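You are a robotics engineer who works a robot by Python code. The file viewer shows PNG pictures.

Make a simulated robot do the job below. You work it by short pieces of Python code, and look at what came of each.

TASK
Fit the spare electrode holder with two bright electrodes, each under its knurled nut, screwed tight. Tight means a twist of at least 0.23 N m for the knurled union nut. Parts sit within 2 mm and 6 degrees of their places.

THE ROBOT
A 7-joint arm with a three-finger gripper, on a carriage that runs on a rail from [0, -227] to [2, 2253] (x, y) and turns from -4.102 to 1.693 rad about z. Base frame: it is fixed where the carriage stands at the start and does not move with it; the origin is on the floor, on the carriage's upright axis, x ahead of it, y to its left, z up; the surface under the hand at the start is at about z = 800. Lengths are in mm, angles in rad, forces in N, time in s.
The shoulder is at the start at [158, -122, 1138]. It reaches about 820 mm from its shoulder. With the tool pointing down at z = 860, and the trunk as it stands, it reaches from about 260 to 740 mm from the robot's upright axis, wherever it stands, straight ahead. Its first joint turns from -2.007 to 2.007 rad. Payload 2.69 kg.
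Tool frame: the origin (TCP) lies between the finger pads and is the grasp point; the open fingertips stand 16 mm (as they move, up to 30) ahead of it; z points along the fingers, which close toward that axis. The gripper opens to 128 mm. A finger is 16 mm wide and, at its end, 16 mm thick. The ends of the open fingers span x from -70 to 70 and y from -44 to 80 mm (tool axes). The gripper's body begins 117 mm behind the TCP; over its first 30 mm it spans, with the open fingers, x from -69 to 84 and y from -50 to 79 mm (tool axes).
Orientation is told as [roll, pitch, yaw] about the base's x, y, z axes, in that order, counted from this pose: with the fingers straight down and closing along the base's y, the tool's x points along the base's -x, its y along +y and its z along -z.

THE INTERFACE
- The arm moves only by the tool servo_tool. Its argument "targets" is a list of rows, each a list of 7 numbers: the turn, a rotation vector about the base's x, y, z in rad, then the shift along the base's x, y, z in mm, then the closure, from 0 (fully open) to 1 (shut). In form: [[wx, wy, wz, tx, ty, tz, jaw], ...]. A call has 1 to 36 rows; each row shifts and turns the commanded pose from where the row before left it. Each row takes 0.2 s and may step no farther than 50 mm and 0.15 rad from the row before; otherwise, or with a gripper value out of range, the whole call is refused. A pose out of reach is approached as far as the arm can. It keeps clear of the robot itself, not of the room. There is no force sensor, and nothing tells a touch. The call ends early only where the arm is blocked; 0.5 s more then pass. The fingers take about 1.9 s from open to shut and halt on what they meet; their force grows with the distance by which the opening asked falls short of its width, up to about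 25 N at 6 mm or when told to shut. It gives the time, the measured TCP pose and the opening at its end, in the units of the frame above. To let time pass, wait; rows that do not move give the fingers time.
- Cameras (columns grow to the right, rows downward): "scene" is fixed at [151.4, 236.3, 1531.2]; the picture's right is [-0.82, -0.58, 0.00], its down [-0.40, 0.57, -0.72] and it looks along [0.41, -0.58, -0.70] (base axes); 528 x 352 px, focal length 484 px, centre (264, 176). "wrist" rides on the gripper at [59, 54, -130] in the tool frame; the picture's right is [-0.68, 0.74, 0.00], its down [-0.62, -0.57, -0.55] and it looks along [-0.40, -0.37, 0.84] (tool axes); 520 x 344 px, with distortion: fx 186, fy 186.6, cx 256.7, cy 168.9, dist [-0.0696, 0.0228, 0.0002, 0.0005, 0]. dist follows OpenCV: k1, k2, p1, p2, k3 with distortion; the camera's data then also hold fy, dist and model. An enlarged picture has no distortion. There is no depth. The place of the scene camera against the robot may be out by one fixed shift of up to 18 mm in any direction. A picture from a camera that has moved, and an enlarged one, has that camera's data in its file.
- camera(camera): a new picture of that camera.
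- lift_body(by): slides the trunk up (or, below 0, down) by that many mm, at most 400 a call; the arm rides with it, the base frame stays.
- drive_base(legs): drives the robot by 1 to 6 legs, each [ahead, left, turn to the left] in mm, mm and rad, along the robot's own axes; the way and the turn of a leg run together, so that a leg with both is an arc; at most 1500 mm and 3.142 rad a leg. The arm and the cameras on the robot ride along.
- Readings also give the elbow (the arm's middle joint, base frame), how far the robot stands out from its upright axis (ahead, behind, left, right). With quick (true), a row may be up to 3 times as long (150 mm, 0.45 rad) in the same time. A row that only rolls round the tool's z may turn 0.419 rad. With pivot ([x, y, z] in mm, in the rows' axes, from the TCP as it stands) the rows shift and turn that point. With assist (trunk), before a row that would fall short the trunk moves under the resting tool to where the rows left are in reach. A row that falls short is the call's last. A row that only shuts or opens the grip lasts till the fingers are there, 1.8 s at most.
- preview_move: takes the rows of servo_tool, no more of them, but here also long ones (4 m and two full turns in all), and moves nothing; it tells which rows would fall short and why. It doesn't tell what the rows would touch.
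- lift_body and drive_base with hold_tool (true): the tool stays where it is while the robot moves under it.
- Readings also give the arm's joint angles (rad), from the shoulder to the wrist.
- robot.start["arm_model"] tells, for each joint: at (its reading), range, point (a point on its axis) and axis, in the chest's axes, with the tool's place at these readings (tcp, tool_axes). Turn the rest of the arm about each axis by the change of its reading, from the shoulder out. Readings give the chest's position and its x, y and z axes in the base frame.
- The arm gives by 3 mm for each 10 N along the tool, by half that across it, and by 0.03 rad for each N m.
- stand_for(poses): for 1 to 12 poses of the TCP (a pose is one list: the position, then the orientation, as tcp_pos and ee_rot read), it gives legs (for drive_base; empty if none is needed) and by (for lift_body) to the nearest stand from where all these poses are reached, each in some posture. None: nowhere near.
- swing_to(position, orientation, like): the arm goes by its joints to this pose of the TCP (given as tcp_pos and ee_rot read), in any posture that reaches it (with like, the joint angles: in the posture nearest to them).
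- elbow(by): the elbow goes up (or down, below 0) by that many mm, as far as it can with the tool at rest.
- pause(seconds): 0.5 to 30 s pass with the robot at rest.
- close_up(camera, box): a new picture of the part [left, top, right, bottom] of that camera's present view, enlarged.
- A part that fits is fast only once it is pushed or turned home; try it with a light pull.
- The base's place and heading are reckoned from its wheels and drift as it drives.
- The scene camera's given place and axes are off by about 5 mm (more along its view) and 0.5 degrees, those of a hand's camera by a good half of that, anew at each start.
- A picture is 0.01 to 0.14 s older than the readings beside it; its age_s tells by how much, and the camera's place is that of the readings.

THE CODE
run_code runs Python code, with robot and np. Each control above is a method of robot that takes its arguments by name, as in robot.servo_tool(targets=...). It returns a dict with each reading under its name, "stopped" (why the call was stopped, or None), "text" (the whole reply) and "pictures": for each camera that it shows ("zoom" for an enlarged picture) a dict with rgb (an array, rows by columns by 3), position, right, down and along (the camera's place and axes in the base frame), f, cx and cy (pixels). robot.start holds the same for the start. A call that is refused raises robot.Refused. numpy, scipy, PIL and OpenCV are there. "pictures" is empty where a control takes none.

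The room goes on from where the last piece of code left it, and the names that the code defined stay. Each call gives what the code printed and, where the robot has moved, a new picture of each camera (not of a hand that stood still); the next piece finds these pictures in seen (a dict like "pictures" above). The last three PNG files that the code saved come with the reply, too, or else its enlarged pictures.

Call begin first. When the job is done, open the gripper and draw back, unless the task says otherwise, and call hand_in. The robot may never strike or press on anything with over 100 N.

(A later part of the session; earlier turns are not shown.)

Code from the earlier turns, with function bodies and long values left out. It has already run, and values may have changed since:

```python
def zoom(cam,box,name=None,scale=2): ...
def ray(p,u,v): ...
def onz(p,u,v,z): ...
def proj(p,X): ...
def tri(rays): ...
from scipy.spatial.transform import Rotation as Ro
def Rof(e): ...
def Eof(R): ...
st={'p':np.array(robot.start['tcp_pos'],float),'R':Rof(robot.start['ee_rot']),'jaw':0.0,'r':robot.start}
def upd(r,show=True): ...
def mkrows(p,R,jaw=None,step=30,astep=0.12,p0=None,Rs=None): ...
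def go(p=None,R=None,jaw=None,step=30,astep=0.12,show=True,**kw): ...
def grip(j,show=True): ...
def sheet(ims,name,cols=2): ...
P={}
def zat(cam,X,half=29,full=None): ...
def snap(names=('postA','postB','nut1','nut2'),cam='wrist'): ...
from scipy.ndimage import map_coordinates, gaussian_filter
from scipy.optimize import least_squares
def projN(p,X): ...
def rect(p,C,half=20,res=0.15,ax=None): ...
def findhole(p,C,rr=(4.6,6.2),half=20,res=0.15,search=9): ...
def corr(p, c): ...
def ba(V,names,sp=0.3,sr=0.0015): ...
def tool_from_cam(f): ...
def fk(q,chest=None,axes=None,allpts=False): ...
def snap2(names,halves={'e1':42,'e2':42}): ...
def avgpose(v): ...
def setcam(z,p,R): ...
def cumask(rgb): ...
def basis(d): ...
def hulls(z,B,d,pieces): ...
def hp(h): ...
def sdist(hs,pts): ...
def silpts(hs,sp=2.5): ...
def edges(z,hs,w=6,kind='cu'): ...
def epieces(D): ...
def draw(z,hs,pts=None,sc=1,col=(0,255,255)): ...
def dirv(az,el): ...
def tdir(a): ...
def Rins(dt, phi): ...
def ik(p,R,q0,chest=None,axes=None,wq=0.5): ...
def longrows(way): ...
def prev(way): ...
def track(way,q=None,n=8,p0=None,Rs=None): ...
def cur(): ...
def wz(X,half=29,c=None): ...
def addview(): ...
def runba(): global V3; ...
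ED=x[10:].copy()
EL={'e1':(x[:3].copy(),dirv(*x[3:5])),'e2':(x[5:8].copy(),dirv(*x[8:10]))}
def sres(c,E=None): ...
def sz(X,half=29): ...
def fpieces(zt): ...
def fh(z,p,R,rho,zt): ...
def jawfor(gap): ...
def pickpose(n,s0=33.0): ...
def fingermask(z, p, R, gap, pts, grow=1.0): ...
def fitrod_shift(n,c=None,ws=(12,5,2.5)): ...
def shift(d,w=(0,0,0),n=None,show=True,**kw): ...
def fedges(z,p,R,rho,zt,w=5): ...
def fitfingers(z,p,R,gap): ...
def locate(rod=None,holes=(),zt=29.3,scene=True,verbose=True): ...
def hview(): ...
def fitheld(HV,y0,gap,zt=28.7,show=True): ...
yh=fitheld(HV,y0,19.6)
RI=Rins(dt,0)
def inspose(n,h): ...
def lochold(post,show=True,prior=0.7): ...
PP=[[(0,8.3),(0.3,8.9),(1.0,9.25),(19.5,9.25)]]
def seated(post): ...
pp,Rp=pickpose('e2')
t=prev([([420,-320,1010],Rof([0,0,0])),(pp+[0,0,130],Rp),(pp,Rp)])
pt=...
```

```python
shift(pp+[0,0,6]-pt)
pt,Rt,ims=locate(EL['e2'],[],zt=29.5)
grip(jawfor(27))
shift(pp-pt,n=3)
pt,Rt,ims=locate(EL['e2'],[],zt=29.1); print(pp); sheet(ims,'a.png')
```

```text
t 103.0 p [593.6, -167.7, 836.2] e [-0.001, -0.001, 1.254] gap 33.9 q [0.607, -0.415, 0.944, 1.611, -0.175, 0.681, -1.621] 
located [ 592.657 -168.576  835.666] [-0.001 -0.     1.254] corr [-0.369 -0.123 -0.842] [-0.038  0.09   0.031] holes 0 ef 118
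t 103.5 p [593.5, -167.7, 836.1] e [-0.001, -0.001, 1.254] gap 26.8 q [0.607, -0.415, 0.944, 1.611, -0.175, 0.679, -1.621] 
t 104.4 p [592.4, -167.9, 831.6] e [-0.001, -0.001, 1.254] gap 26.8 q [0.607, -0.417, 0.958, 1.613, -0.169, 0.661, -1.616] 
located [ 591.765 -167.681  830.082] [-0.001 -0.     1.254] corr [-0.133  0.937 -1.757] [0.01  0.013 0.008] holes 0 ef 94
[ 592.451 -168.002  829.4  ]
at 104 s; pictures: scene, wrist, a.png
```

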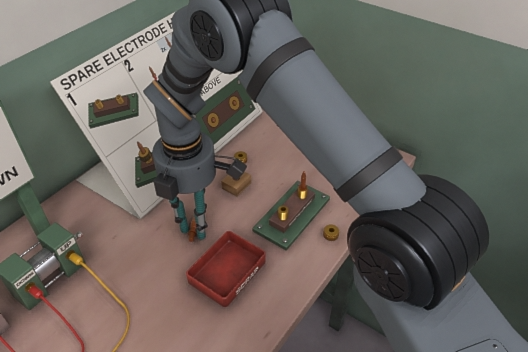

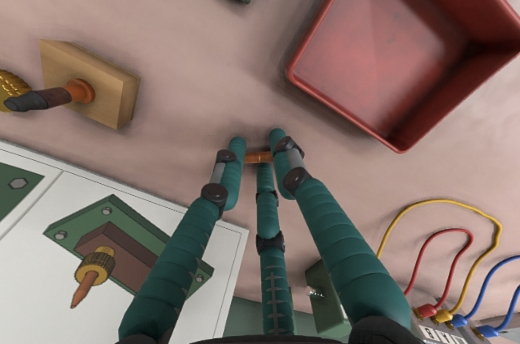

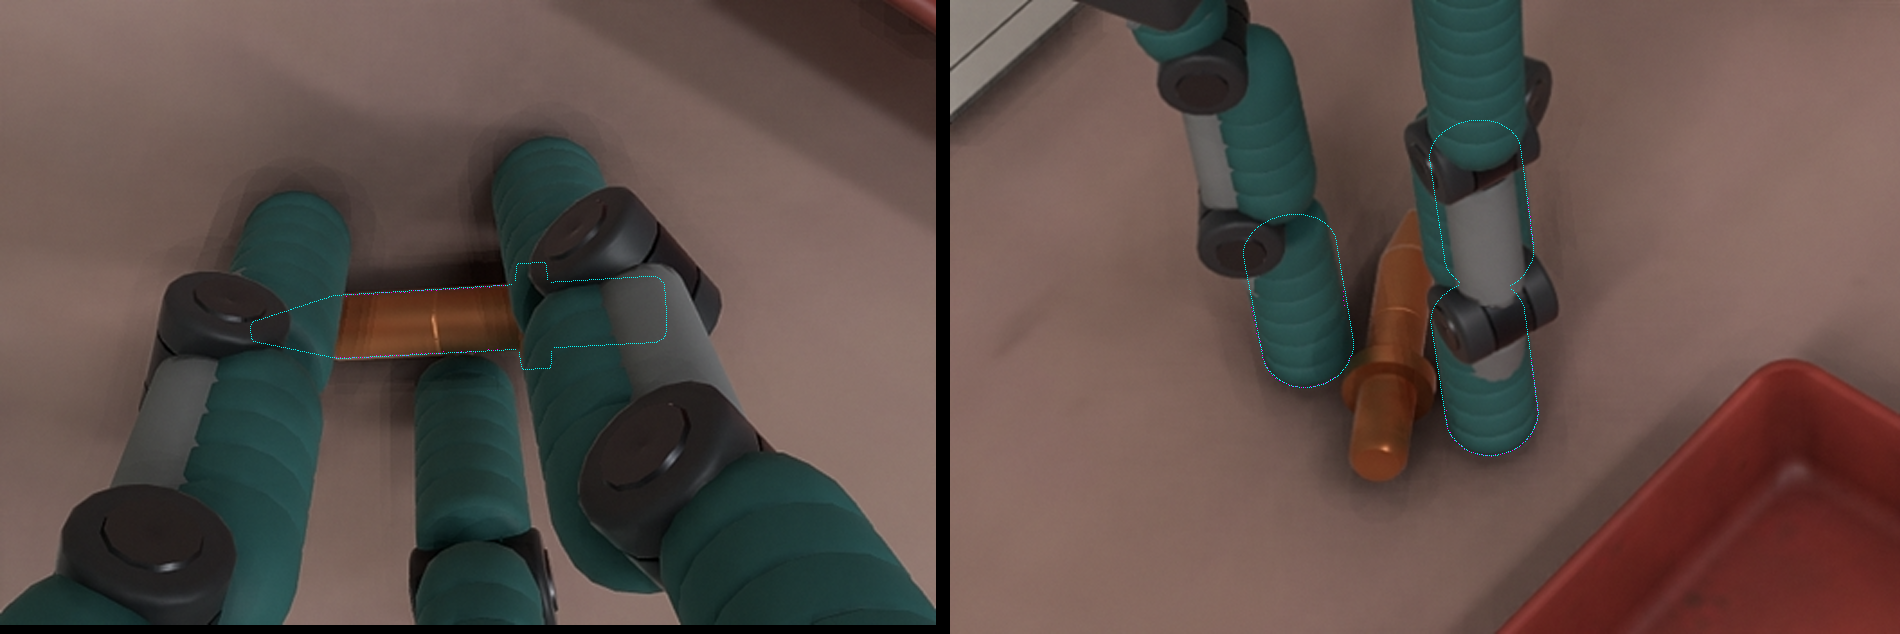

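```python
shift([0.6,-0.4,-0.3],n=1)
pt,Rt,ims=locate(EL['e2'],[],zt=29.1)
for g in (23,19.5,15.5): grip(jawfor(g))
shift([0,0,15],n=3)
HV=[hview()]
sheet([HV[0]['s']['rgb'],HV[0]['w']['rgb']],'a.png')
```

```text
t 104.9 p [592.3, -167.9, 829.8] e [-0.001, -0.001, 1.254] gap 26.8 q [0.607, -0.415, 0.962, 1.609, -0.169, 0.663, -1.616] 
located [ 592.084 -168.38   828.957] [-0.    -0.     1.253] corr [ 0.364  0.227 -0.856] [ 0.001 -0.012 -0.004] holes 0 ef 98
t 105.6 p [592.3, -168.0, 829.7] e [-0.001, -0.001, 1.254] gap 22.8 q [0.607, -0.414, 0.963, 1.609, -0.169, 0.663, -1.618] 
t 106.2 p [592.3, -168.0, 829.7] e [-0.001, -0.001, 1.254] gap 20.4 q [0.607, -0.414, 0.962, 1.609, -0.169, 0.661, -1.616] 
t 107.0 p [592.3, -168.0, 829.6] e [-0.001, -0.001, 1.254] gap 19.9 q [0.607, -0.414, 0.963, 1.609, -0.169, 0.661, -1.616] 
t 108.0 p [592.8, -168.6, 845.0] e [-0.001, -0.001, 1.254] gap 19.9 q [0.606, -0.414, 0.923, 1.616, -0.182, 0.7, -1.627]
at 108 s; pictures: scene, wrist, a.png
```

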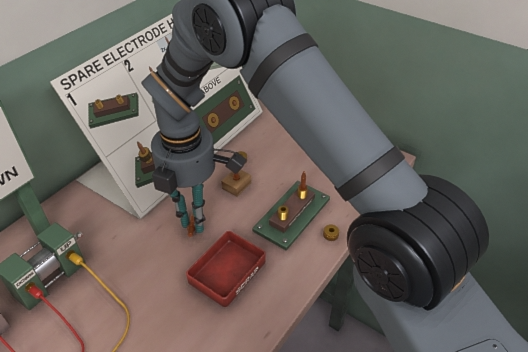

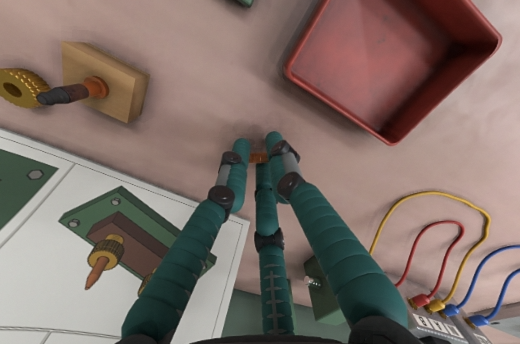

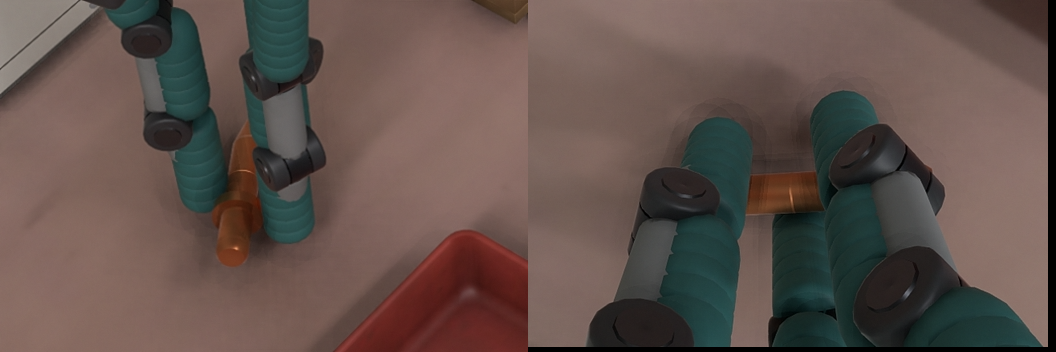

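```python
go(st['p']+[0,0,130],st['R'],step=15)
go([480,-230,1000],Rof([0,0,1.15]),step=20,astep=0.1); HV.append(hview())
go([420,-320,1005],Rof([0,0,0]),step=20,astep=0.1); HV.append(hview())
t=prev([([437,-340,985],RI),([438,-279,985],RI),([438,-279,868],RI)]); print(t)
if 'every row' in t:
    go([437,-340,985],RI,astep=0.08); go([438,-279,975],RI,step=20); HV.append(hview())
    yh=fitheld(HV,yh,19.9)
```

```text
t 110.3 p [592.3, -167.8, 975.0] e [-0.001, -0.001, 1.254] gap 19.9 q [0.586, -0.387, 0.651, 1.557, -0.295, 1.093, -1.747] 
t 112.1 p [479.9, -230.2, 998.6] e [-0.002, -0.001, 1.153] gap 19.9 q [0.777, -0.407, 0.367, 1.957, -0.253, 0.951, -1.775] 
t 115.2 p [420.9, -319.8, 1005.9] e [0.001, 0.006, -0.002] gap 19.9 q [0.808, -0.126, 0.347, 1.96, -0.264, 0.979, -0.939] 
every row is in reach
t 122.3 p [437.7, -338.6, 982.5] e [-1.694, 0.618, 1.5] gap 19.9 q [-0.145, 1.871, 1.375, 1.578, -0.99, -2.098, -1.288] 
t 123.5 p [437.3, -279.4, 975.2] e [-1.692, 0.617, 1.503] gap 19.9 q [-0.286, 2.016, 1.367, 1.749, -1.037, -2.063, -1.47] 
B [-24.14   24.655  18.835] az 305.4283855849872 el 6.235809116361732 mad 0.5
[[  7.605  -5.762 -11.384]
 [  3.908  -6.063  -6.862]
 [  4.383  -9.162  -8.912]
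 [  5.979  -7.828  -7.836]]
at 123 s; pictures: scene, wrist, a.png
```

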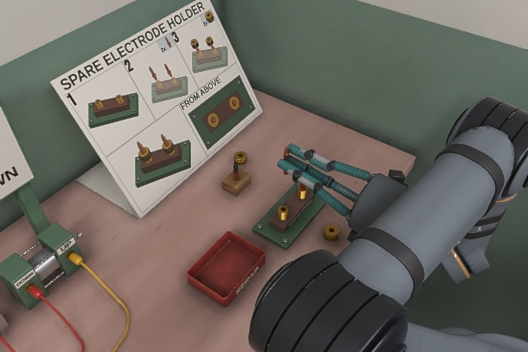

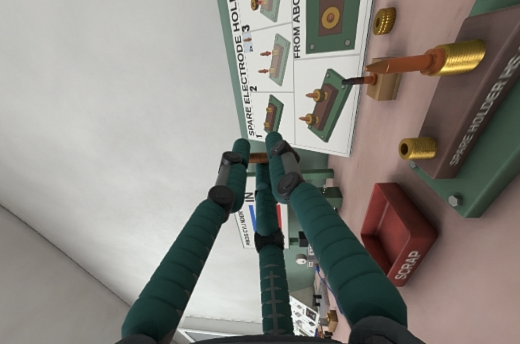

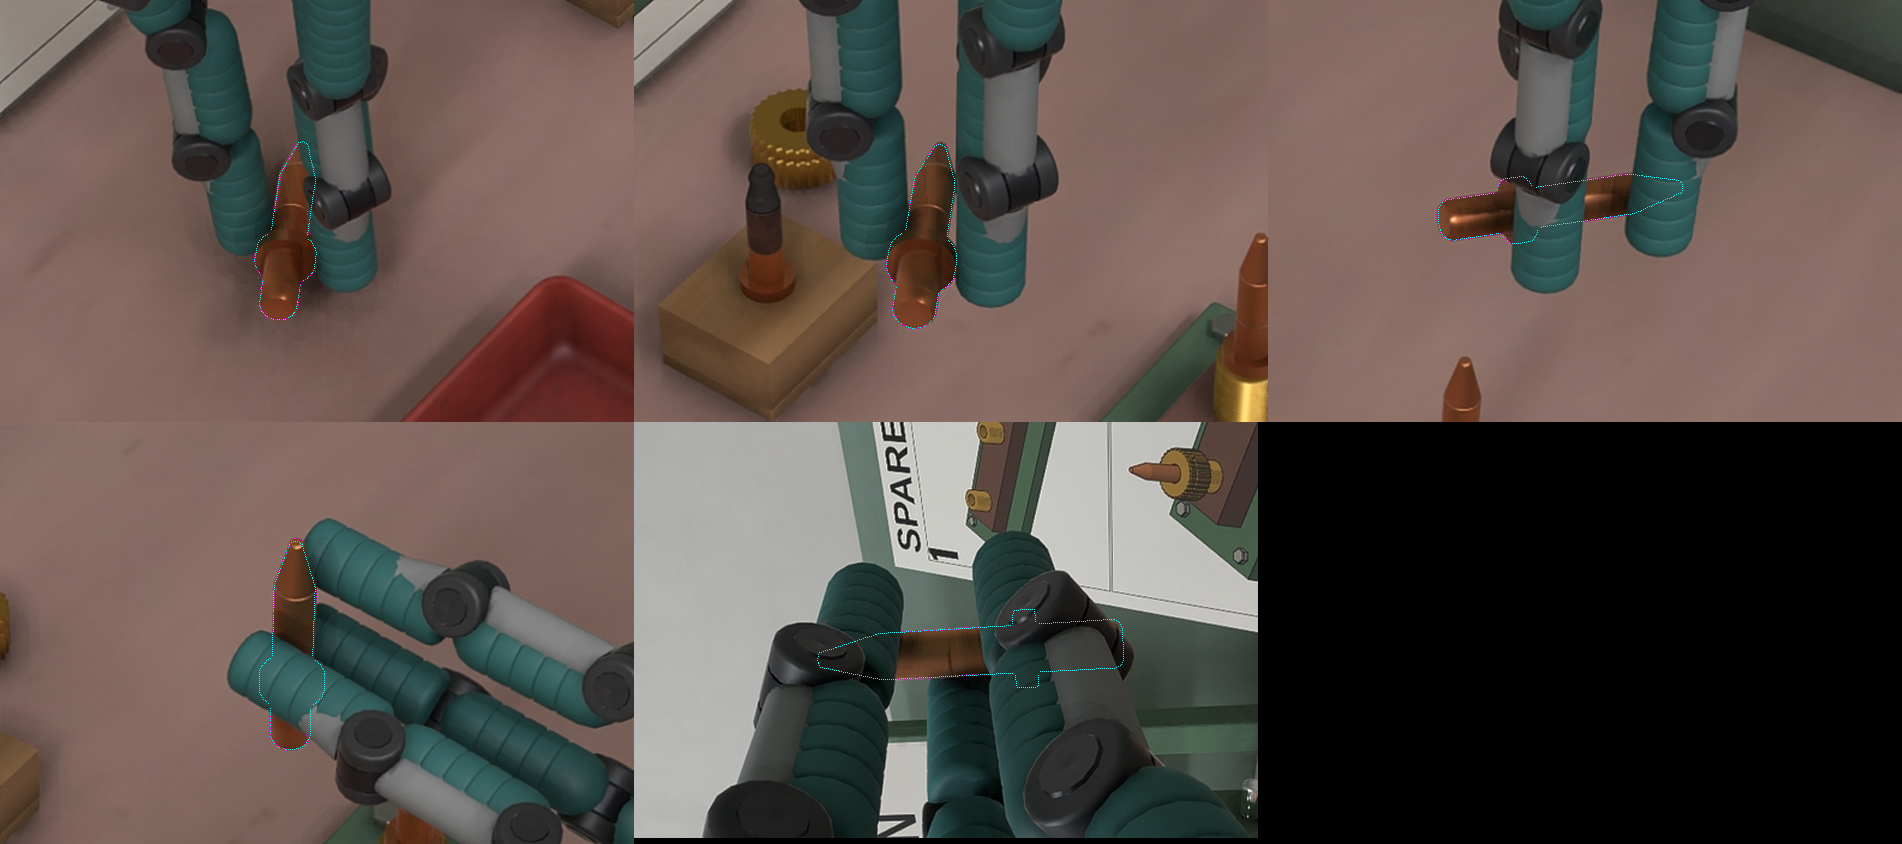

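```python
Bt=yh[:3].copy(); dt=dirv(*yh[3:5]); RI=Rins(dt,0)
go(inspose('postB',40),RI,step=15); go(inspose('postB',14),RI,step=10)
off,dw=lochold('postB',show=False)
shift(np.array([0,0,3])-off,n=4)
off,dw=lochold('postB')
```

```text
t 124.8 p [438.7, -280.7, 922.6] e [-1.697, 0.617, 1.496] gap 19.9 q [-0.232, 1.967, 1.55, 1.604, -1.042, -2.059, -1.511] 
t 125.7 p [439.9, -279.1, 895.7] e [-1.707, 0.615, 1.492] gap 19.9 q [-0.19, 1.93, 1.649, 1.517, -1.044, -2.066, -1.515] 
end rel. post [ 0.654 -0.235 14.144] axis [-0.003  0.001  1.   ] corr [-0.183 -0.143  0.847] [ 0.173 -0.295 -0.159] 101 56 [57, 92]
t 126.8 p [439.4, -278.4, 885.6] e [-1.706, 0.614, 1.491] gap 19.9 q [-0.175, 1.918, 1.688, 1.482, -1.049, -2.066, -1.518] 
end rel. post [0.342 0.632 3.085] axis [-0.002  0.     1.   ] corr [ 0.604 -0.204  0.143] [-0.177  0.125 -0.034] 81 43 [40, 104]
at 127 s; pictures: scene, wrist, a.png
```

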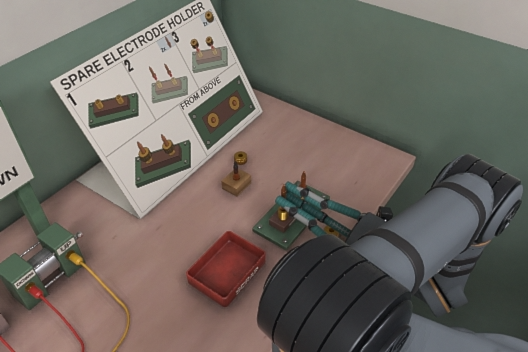

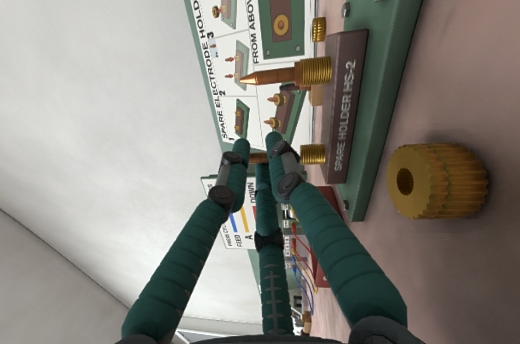

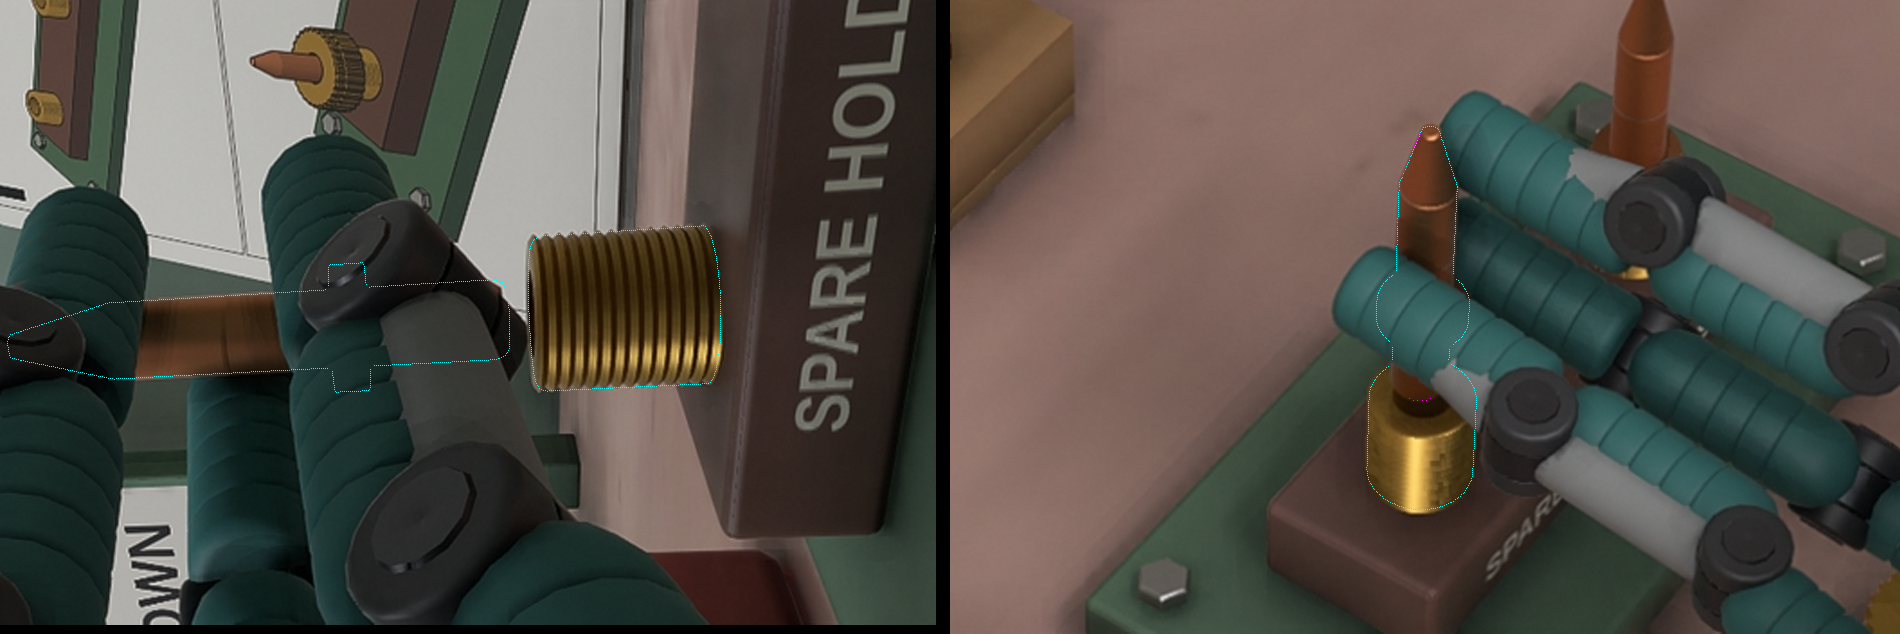

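```python
shift(np.array([0,0,1.2])-off,n=2)
off,dw=lochold('postB',show=False)
if np.hypot(*off[:2])<0.6:
    shift(np.array([0,0,-3])-off,n=4)
off,dw=lochold('postB')
```

```text
t 127.4 p [437.8, -277.7, 882.7] e [-1.706, 0.614, 1.491] gap 19.9 q [-0.169, 1.918, 1.693, 1.475, -1.052, -2.066, -1.517] 
end rel. post [-0.277 -0.074  1.258] axis [-0.003 -0.     1.   ] corr [ 0.881 -0.813  0.612] [-0.338  0.227 -0.093] 78 45 [37, 93]
t 128.6 p [439.4, -280.6, 879.2] e [-1.706, 0.614, 1.491] gap 19.9 q [-0.161, 1.909, 1.71, 1.457, -1.052, -2.066, -1.517] 
end rel. post [-0.259 -0.377 -3.134] axis [-0.001 -0.001  1.   ] corr [-0.091  1.175  0.164] [-0.128  0.364  0.206] 78 35 [29, 64]
at 129 s; pictures: scene, wrist, a.png
```

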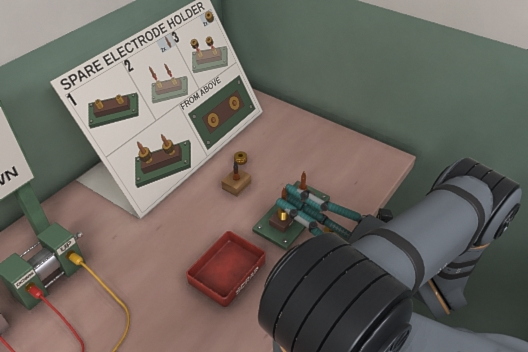

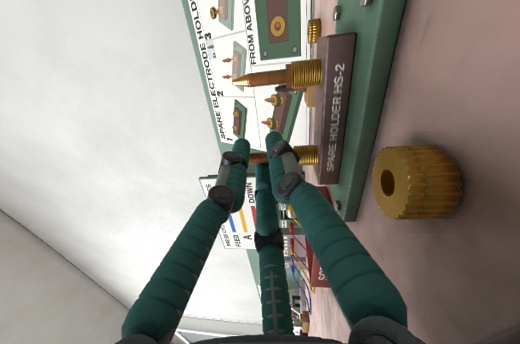

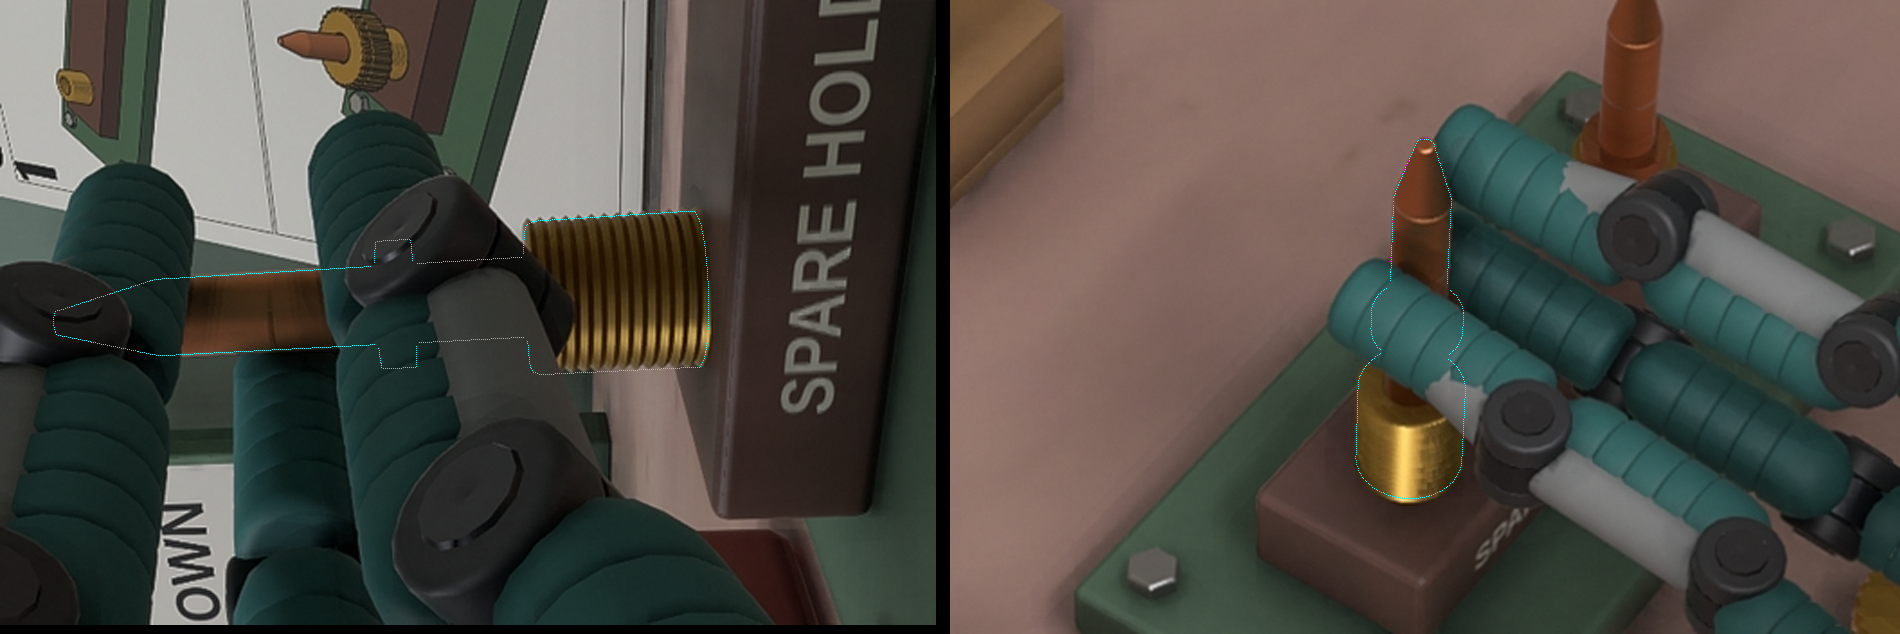

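```python
shift([0.2,0.3,-8.5],n=6)
off,dw=lochold('postB')
if off[2]<-10.5:
    grip(jawfor(23)); grip(jawfor(29))
    shift([-8,0,4],n=2); shift([-20,0,10],n=3); shift([0,0,25],n=3)
    sheet(seated('postB'),'b.png')
```

```text
t 130.0 p [439.2, -277.9, 869.9] e [-1.706, 0.614, 1.491] gap 19.9 q [-0.145, 1.895, 1.74, 1.426, -1.054, -2.066, -1.515] 
end rel. post [ -0.065  -0.371 -11.647] axis [-0.002 -0.     1.   ] corr [-0.399 -0.652  0.461] [ 0.475 -0.04  -0.376] 42 35 [27, 20]
t 130.8 p [439.2, -278.0, 870.0] e [-1.707, 0.614, 1.49] gap 22.7 q [-0.145, 1.897, 1.74, 1.426, -1.054, -2.066, -1.515] 
t 131.4 p [439.2, -278.0, 869.9] e [-1.705, 0.612, 1.491] gap 28.7 q [-0.145, 1.895, 1.74, 1.426, -1.054, -2.066, -1.515] 
t 132.1 p [431.8, -278.9, 873.9] e [-1.703, 0.612, 1.491] gap 28.7 q [-0.147, 1.923, 1.726, 1.442, -1.08, -2.063, -1.518] 
t 133.2 p [411.4, -279.0, 883.2] e [-1.703, 0.612, 1.491] gap 28.7 q [-0.14, 1.981, 1.689, 1.473, -1.145, -2.063, -1.513] 
t 134.2 p [411.3, -278.2, 908.6] e [-1.703, 0.614, 1.493] gap 28.7 q [-0.176, 2.011, 1.6, 1.562, -1.14, -2.061, -1.513]
at 134 s; pictures: scene, wrist, a.png, b.png
```

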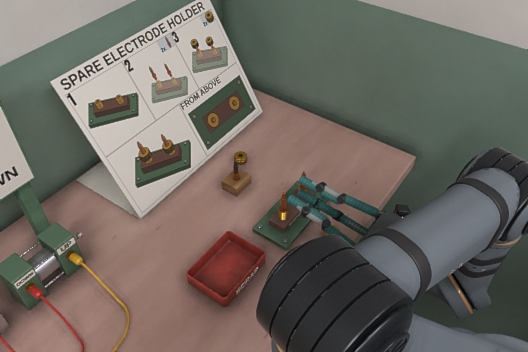

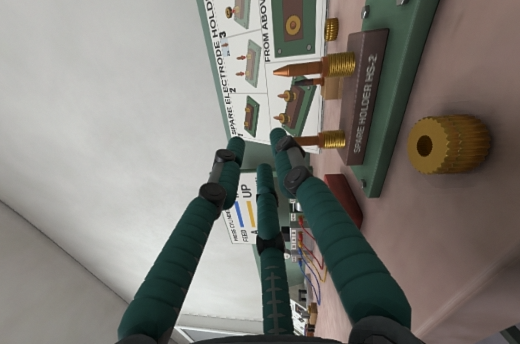

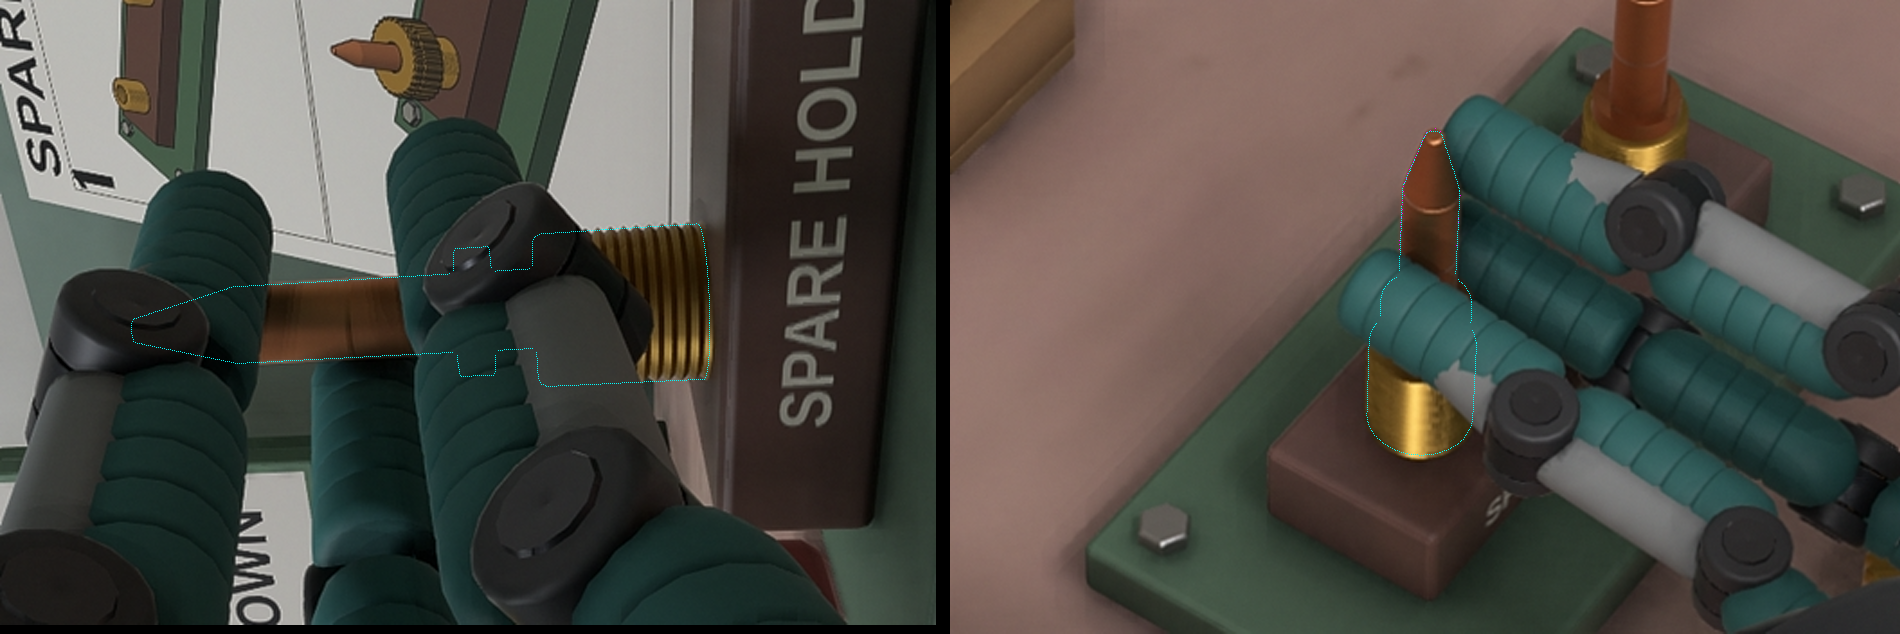

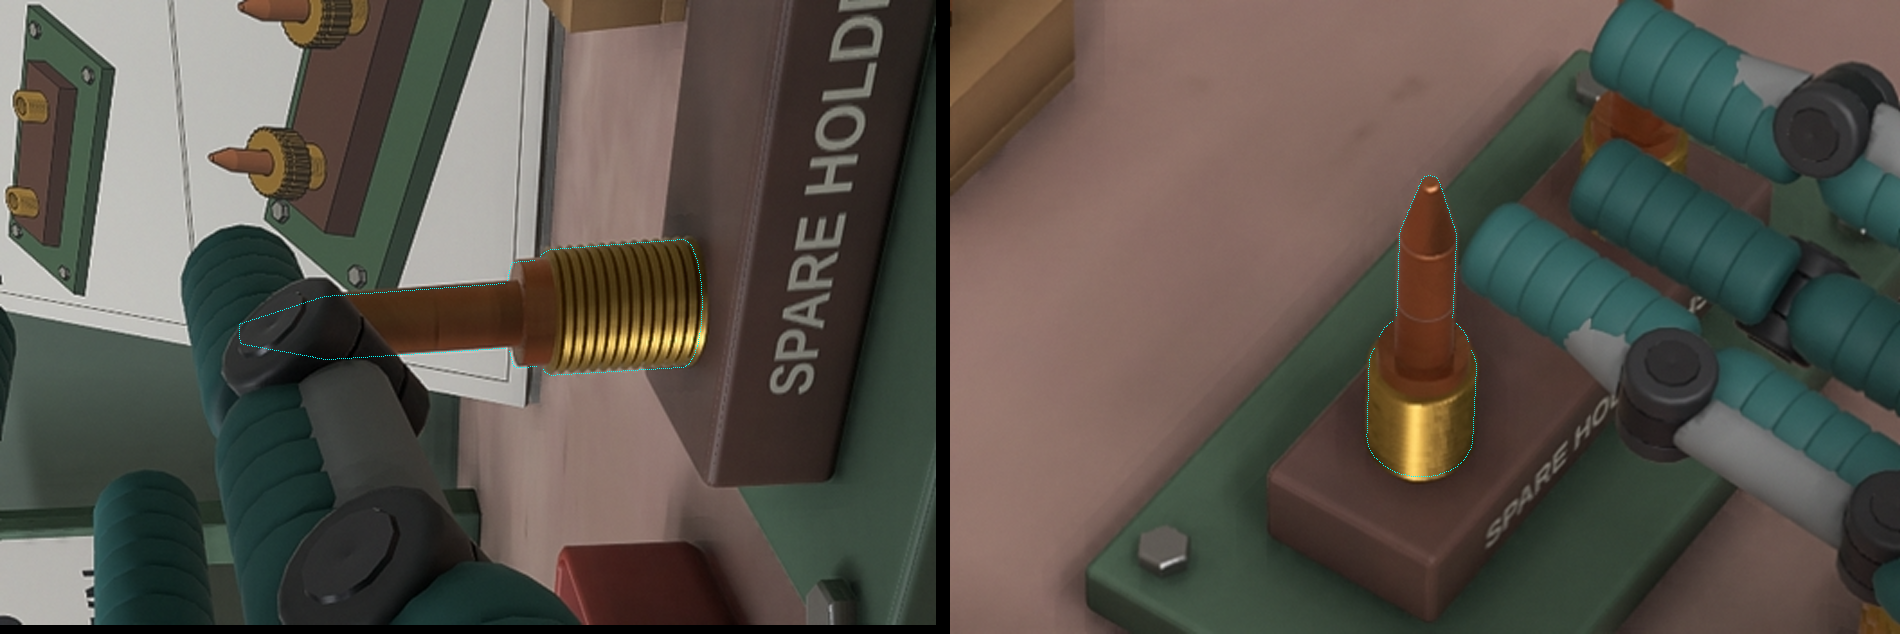

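```python
c=cur()
z=wz(P['nut1']-[0,0,8],half=45,c=c); NP=[[(0,14.5),(16,14.5)]]
a=draw(z,hulls(z,P['nut1'],[0,0,-1],NP),sc=1.8)
z2=wz(P['postA']-[0,0,8],half=29,c=c)
view=z2['position']-P['postA']; view[2]=0; view/=np.linalg.norm(view); side=np.cross([0,0,1],view)
im,g=rect(z2,P['postA']+view*9-[0,0,8],half=16,res=0.05,ax=(side,np.array([0,0,-1.])))
prof=im[:,280:360].mean((1,2)); from scipy.signal import find_peaks
pk,_=find_peaks(-gaussian_filter(prof,2),prominence=3); print(g[pk],np.diff(g[pk]))
sheet([a,im],'a.png')
```

```text
[-12.775  -8.025  -6.875  -5.375  -3.875  -2.375  -0.875   0.625   2.125
   3.575   5.075   6.575   8.075   9.575  11.075  12.575] [4.75 1.15 1.5  1.5  1.5  1.5  1.5  1.5  1.45 1.5  1.5  1.5  1.5  1.5
 1.5 ]
at 134 s; pictures: a.png
```

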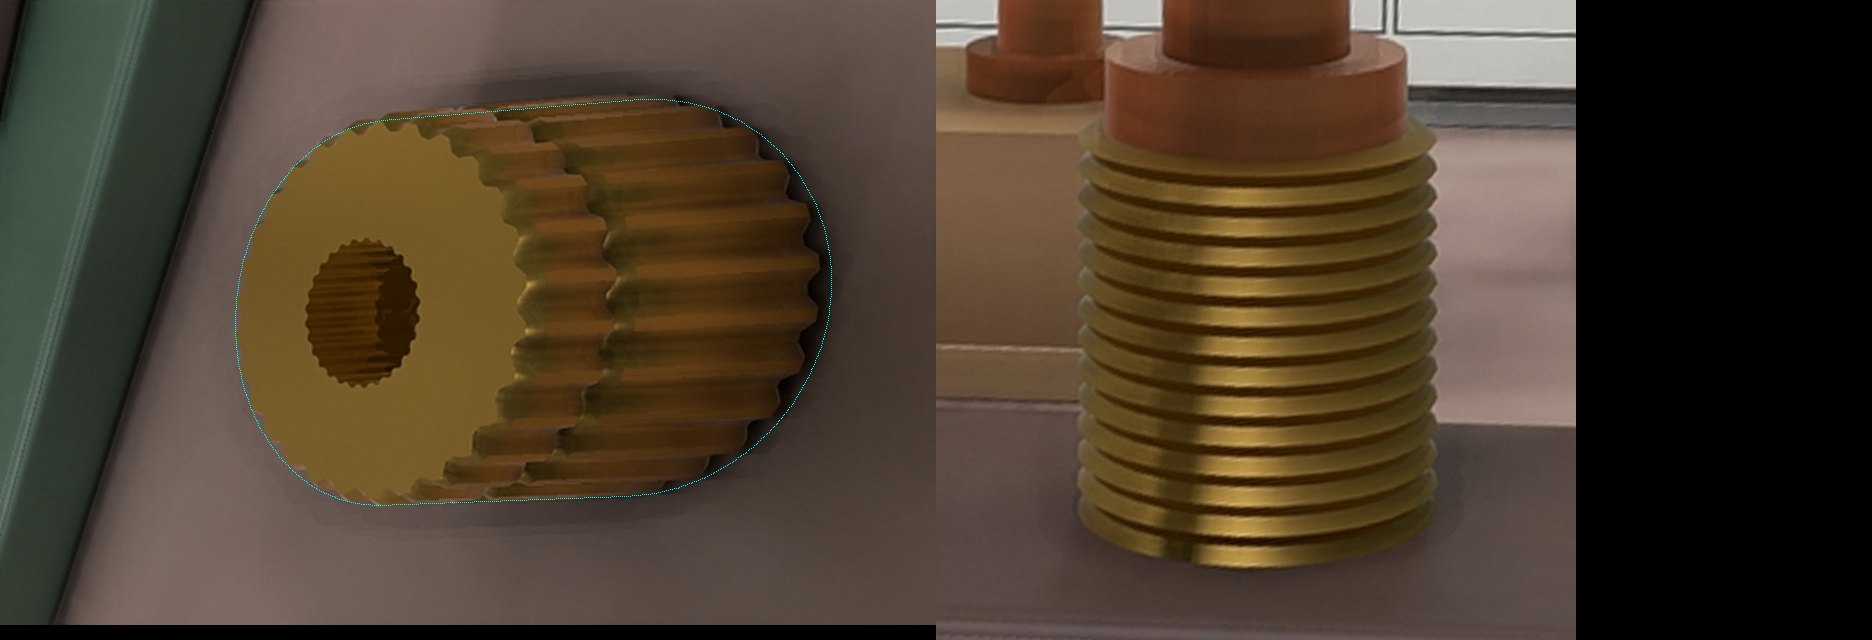

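```python
go([412,-285,990],st['R'])
go([420,-335,1000],st['R'])
Rn=Rof([0,0,1.5]); pn=np.r_[P['nut1'][:2],831.5]
t=prev([([420,-320,1010],Rof([0,0,0])),(pn+[0,0,140],Rn),(pn,Rn)]); print(t)
if 'every row' in t:
    go([420,-320,1010],Rof([0,0,0]),astep=0.1); grip(jawfor(44))
    go(pn+[0,0,140],Rn); r=go(pn+[0,0,35],Rn,step=20); print(r['text'])
    pt,Rt,ims=locate(None,[P['nut1']],zt=29.9)
    z=wz(P['nut1'],half=36); z=setcam(z,pt,Rt); sheet([draw(z,hulls(z,P['nut1'],[0,0,-1],NP),sc=1.8)]+ims,'a.png')
```

```text
t 135.3 p [410.7, -285.2, 990.3] e [-1.701, 0.614, 1.494] gap 28.7 q [-0.232, 2.047, 1.323, 1.782, -1.105, -2.079, -1.449] 
t 136.2 p [421.7, -335.7, 999.8] e [-1.711, 0.608, 1.492] gap 28.7 q [-0.106, 1.88, 1.326, 1.648, -1.021, -2.131, -1.285] 
every row is in reach
t 142.3 p [417.7, -320.2, 1010.2] e [0.0, -0.005, 0.002] gap 28.7 q [0.86, -0.192, 0.328, 1.965, -0.258, 0.986, -0.935] 
t 142.8 p [418.0, -320.2, 1010.2] e [0.0, -0.003, 0.002] gap 44.0 q [0.86, -0.192, 0.328, 1.963, -0.258, 0.988, -0.935] 
t 145.9 p [375.2, -308.1, 971.5] e [0.002, -0.004, 1.503] gap 44.0 q [1.093, -0.478, 0.339, 2.161, -0.192, 0.75, -2.313] 
t 147.6 p [372.6, -310.1, 865.2] e [-0.006, 0.003, 1.499] gap 44.0 q [1.1, -0.485, 0.658, 2.236, -0.077, 0.281, -2.18] 
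clock: 147.6
tcp_pos: [372.6, -310.1, 865.2]
ee_rot: [-0.006, 0.003, 1.499]
finger_gap: 44.0
joint angles: [1.1, -0.485, 0.658, 2.236, -0.077, 0.281, -2.18]
elbow: [295.1, -254.7, 1361.9]
joints allow a turn about the tool's z of: [5.585, -0.873]
trunk travel left (down, up): [-775.0, 215.0]
robot x, y, heading: [-4.2, -0.2, 0.002]
stands out: [430.0, 218.0, 2463.0, 437.0]
chest position: [0.1, -0.0, 1158.0]
chest axes: [[1.0, 0.0, 0.0001], [0.0, 1.0, 0.0], [-0.0001, 0.0, 1.0]]
located [ 372.139 -311.475  865.379] [-0.004  0.004  1.5  ] corr [-0.314 -0.239 -0.252] [-0.09   0.161  0.037] holes 1 ef 163
at 148 s; pictures: scene, wrist, a.png
```

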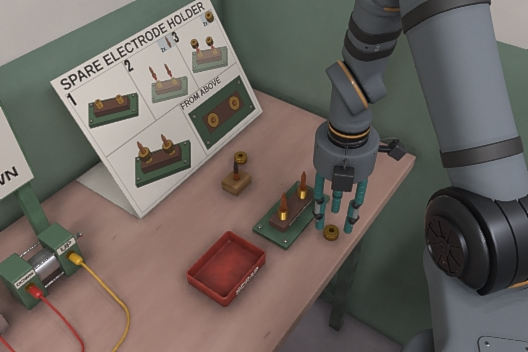

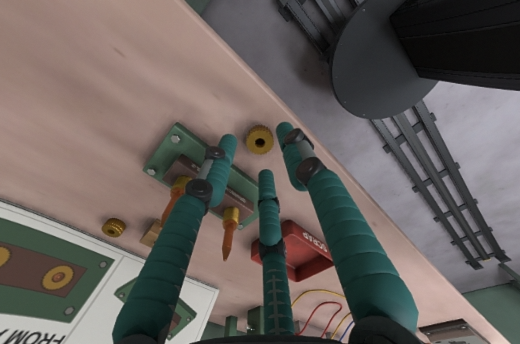

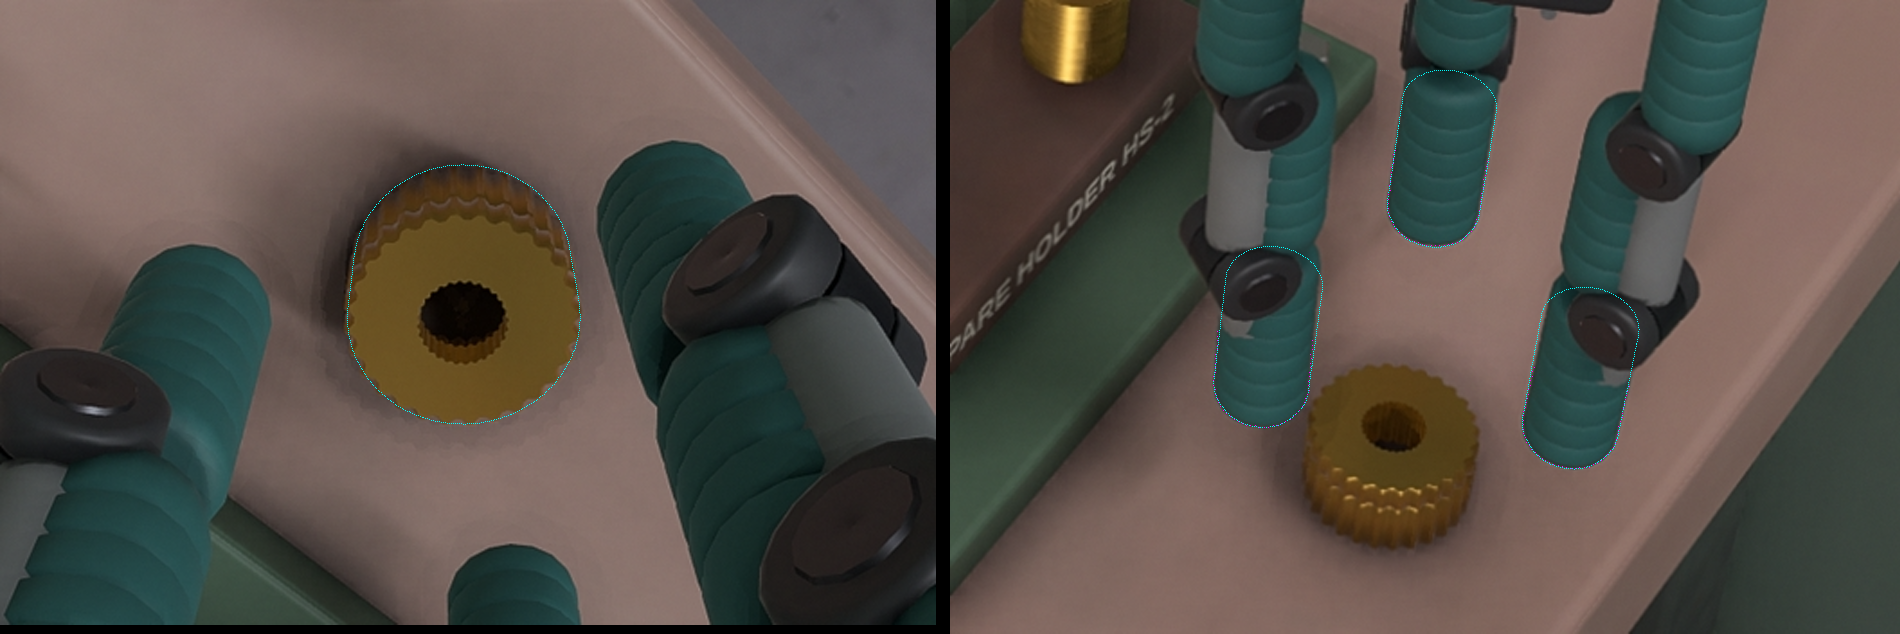

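```python
def rotto(R,Rt): return Ro.from_matrix(R@Rt.T).as_rotvec()
shift(pn+[0,0,8]-pt,rotto(Rn,Rt))
pt,Rt,ims=locate(None,[P['nut1']],zt=29.9)
shift(pn-pt,n=2)
pt,Rt,ims=locate(None,[P['nut1']],zt=29.9)
if np.linalg.norm(pn-pt)>0.8:
    shift(pn-pt,n=1); pt,Rt,ims=locate(None,[P['nut1']],zt=29.9)
nut_t=Rt.T@(P['nut1']-pt); print('nut top in tool',nut_t)
for g in (34,29,24.5): grip(jawfor(g))
shift([0,0,20],n=3)
c=cur(); NT=np.array([0,0,nut_t[2]]); X=c[1]+c[2]@NT
z=wz(X,half=36,c=c); zs=sz(X); sheet([draw(k,hulls(k,X,c[2][:,2],NP),sc=1.8) for k in (z,zs)],'a.png')
```

```text
t 148.7 p [372.9, -307.2, 839.3] e [-0.006, 0.003, 1.499] gap 44.0 q [1.094, -0.489, 0.749, 2.229, -0.058, 0.185, -2.143] 
located [ 373.704 -308.578  839.707] [-0.006  0.003  1.501] corr [ 0.294 -0.464 -0.125] [-0.06  -0.003  0.093] holes 1 ef 150
t 149.5 p [374.1, -308.0, 832.1] e [-0.006, 0.003, 1.499] gap 44.0 q [1.096, -0.487, 0.78, 2.218, -0.052, 0.159, -2.136] 
located [ 373.865 -309.38   831.001] [-0.005  0.003  1.501] corr [ 0.202  0.16  -0.777] [-0.018 -0.043  0.061] holes 1 ef 145
nut top in tool [-0.068  0.125 15.033]
t 150.1 p [374.5, -308.5, 832.2] e [0.0, -0.003, 1.501] gap 33.9 q [1.098, -0.487, 0.784, 2.206, -0.037, 0.18, -2.164] 
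t 150.7 p [374.4, -308.4, 832.3] e [0.0, -0.003, 1.501] gap 28.6 q [1.098, -0.487, 0.784, 2.206, -0.037, 0.18, -2.164] 
t 151.4 p [374.4, -308.4, 832.2] e [0.0, -0.003, 1.501] gap 27.5 q [1.098, -0.487, 0.784, 2.206, -0.037, 0.18, -2.164] 
t 152.4 p [374.6, -308.8, 851.4] e [0.0, -0.002, 1.501] gap 27.5 q [1.094, -0.483, 0.71, 2.22, -0.056, 0.248, -2.18]
at 152 s; pictures: scene, wrist, a.png
```

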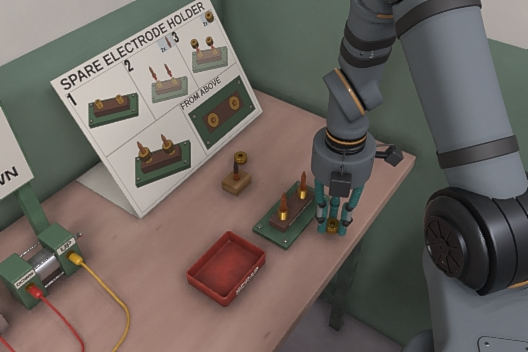

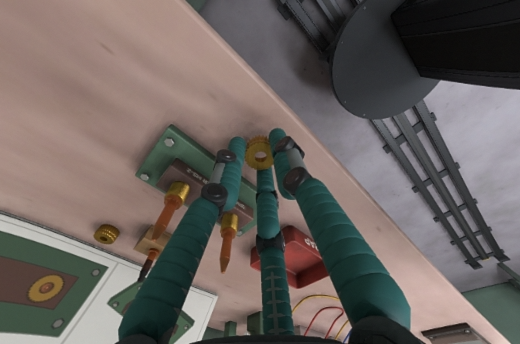

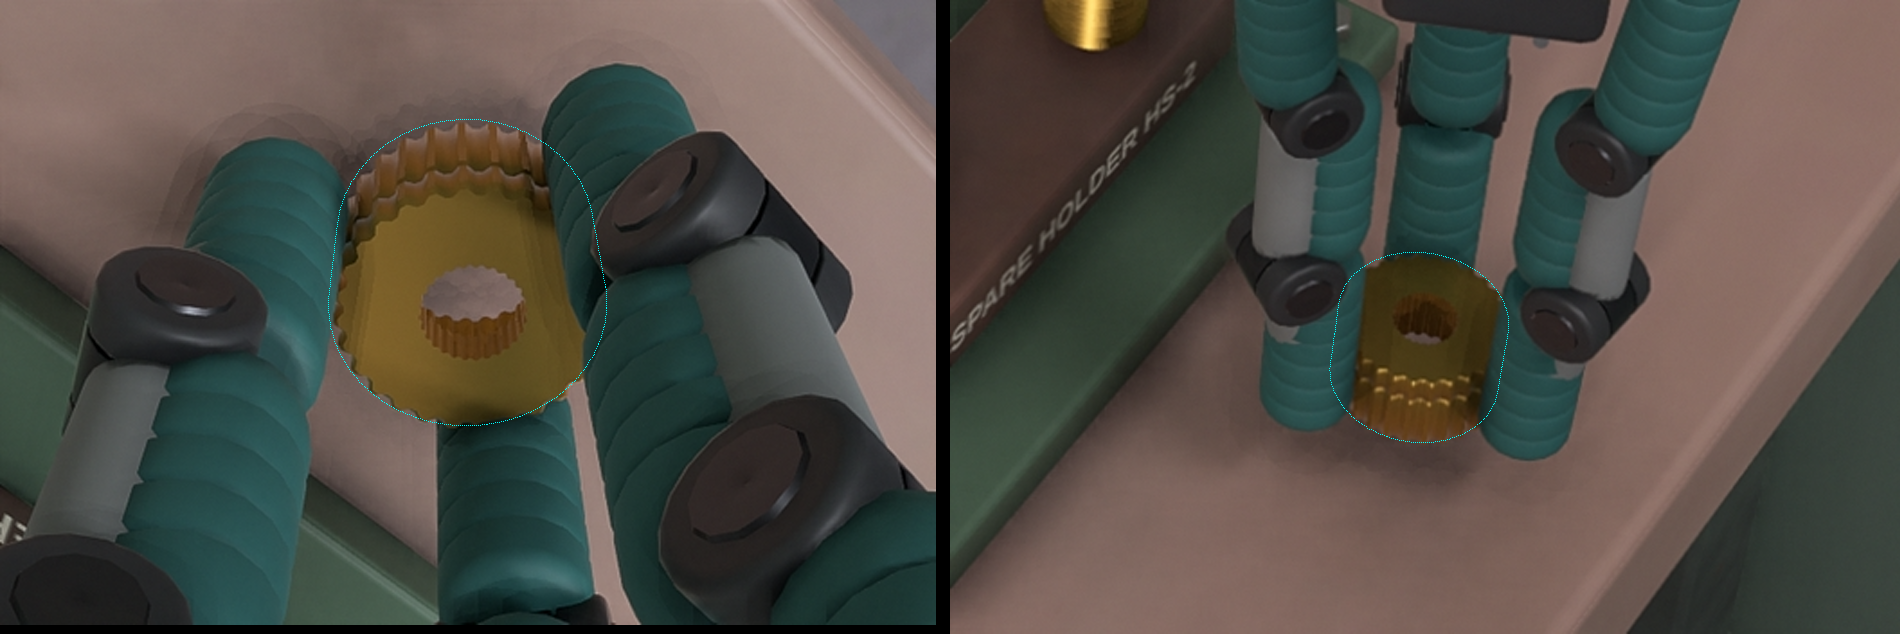

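```python
go([374,-309,960],st['R'],step=20)
Rn=Rof([0,0,1.85]); go(np.r_[P['postA'][:2],960],Rn,step=20); r=go(np.r_[P['postA'][:2],932],Rn,step=10)
print([l for l in r['text'].split('\n') if 'allow' in l])
def seatrod(n): return (P[n]-[0,0,ED[2]],np.array([0,0,1.]))
def upieces(): 
    r,rc,s1,s2,s3,L,rt,rs=ED
    return [[(s2+10,r),(s3,r),(L,rt)]]
def loc2(post,zt=29.2,show=True,scene=True,nutz=15.0,other=True):
    c=cur(); p0,R=c[1],c[2]; rho=8+st['r']['finger_gap']/2
    zs=sz(p0+R@[0,0,18]); rods=[]
    for n in ('postA','postB'):
        B,d=seatrod(n); z=wz(B+45*d,half=32,c=c)
        if z is not None: rods.append((B,d,z))
    y=np.zeros(6)
    def pose(y): return p0+y[:3],Ro.from_rotvec(y[3:]).as_matrix()@R
    rb=lambda r,s,k: np.sign(r)*np.sqrt(np.log1p((r/s)**2))*k
    for w in (10,5,2.5):
        ef=fedges(zs,*pose(y),rho,zt,w) if scene else []; ER=[]
        for B,d,z in rods:
            zz=setcam(z,*pose(y)); e,teal=edges(zz,hulls(zz,B,d,upieces()),w*1.3); e=e[~teal]
            e=e[sdist(hulls(zz,B,d,epieces(ED)),e)>-w*1.3-1] if len(e) else e
            ER.append(e if len(e)>12 else e[:0])
        def res(y):
            out=[y[:3]/0.7,y[3:]/0.0015]
            if len(ef)>15: out.append(rb(sdist(fh(zs,*pose(y),rho,zt),ef),0.7,1/np.sqrt(len(ef)/10)))
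            for (B,d,z),e in zip(rods,ER):
                if len(e): out.append(rb(sdist(hulls(setcam(z,*pose(y)),B,d,epieces(ED)),e),1.2,1/np.sqrt(len(e)/8)))
            return np.concatenate(out)
        y=least_squares(res,y,x_scale='jac').x
    p,R=pose(y); X=p+R@[0,0,nutz]
    print('nut top rel. post',X-P[post],'e',Eof(R),'corr',y[:3],len(ef),[len(e) for e in ER])
    if show:
        zw=setcam(wz(X+[0,0,3],half=44,c=c),p,R); B,d=seatrod(post)
        sheet([draw(zw,hulls(zw,X,R[:,2],NP)+hulls(zw,B,d,upieces()),sc=1.8),draw(zs,hulls(zs,X,R[:,2],NP)+hulls(zs,B,d,upieces()),ef if len(ef) else None,sc=1.8)],'a.png')
    return X-P[post],R
off,Rt=loc2('postA')
```

```text
t 154.0 p [375.0, -310.2, 960.8] e [0.001, -0.003, 1.501] gap 27.5 q [1.084, -0.463, 0.367, 2.176, -0.178, 0.698, -2.304] 
t 155.4 p [460.2, -341.2, 958.8] e [-0.006, 0.009, 1.846] gap 27.5 q [1.018, -0.438, 0.579, 1.772, -0.241, 0.906, -2.665] 
t 156.7 p [461.3, -343.2, 932.7] e [0.01, -0.006, 1.854] gap 27.5 q [1.012, -0.431, 0.658, 1.758, -0.229, 0.859, -2.656] 
["joints allow a turn about the tool's z of: [5.934, -0.349]"]
nut top rel. post [-0.081 -1.129 67.567] e [ 0.009 -0.006  1.853] corr [ 0.647  0.443 -0.19 ] 111 [0, 0]
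at 157 s; pictures: scene, wrist, a.png
```

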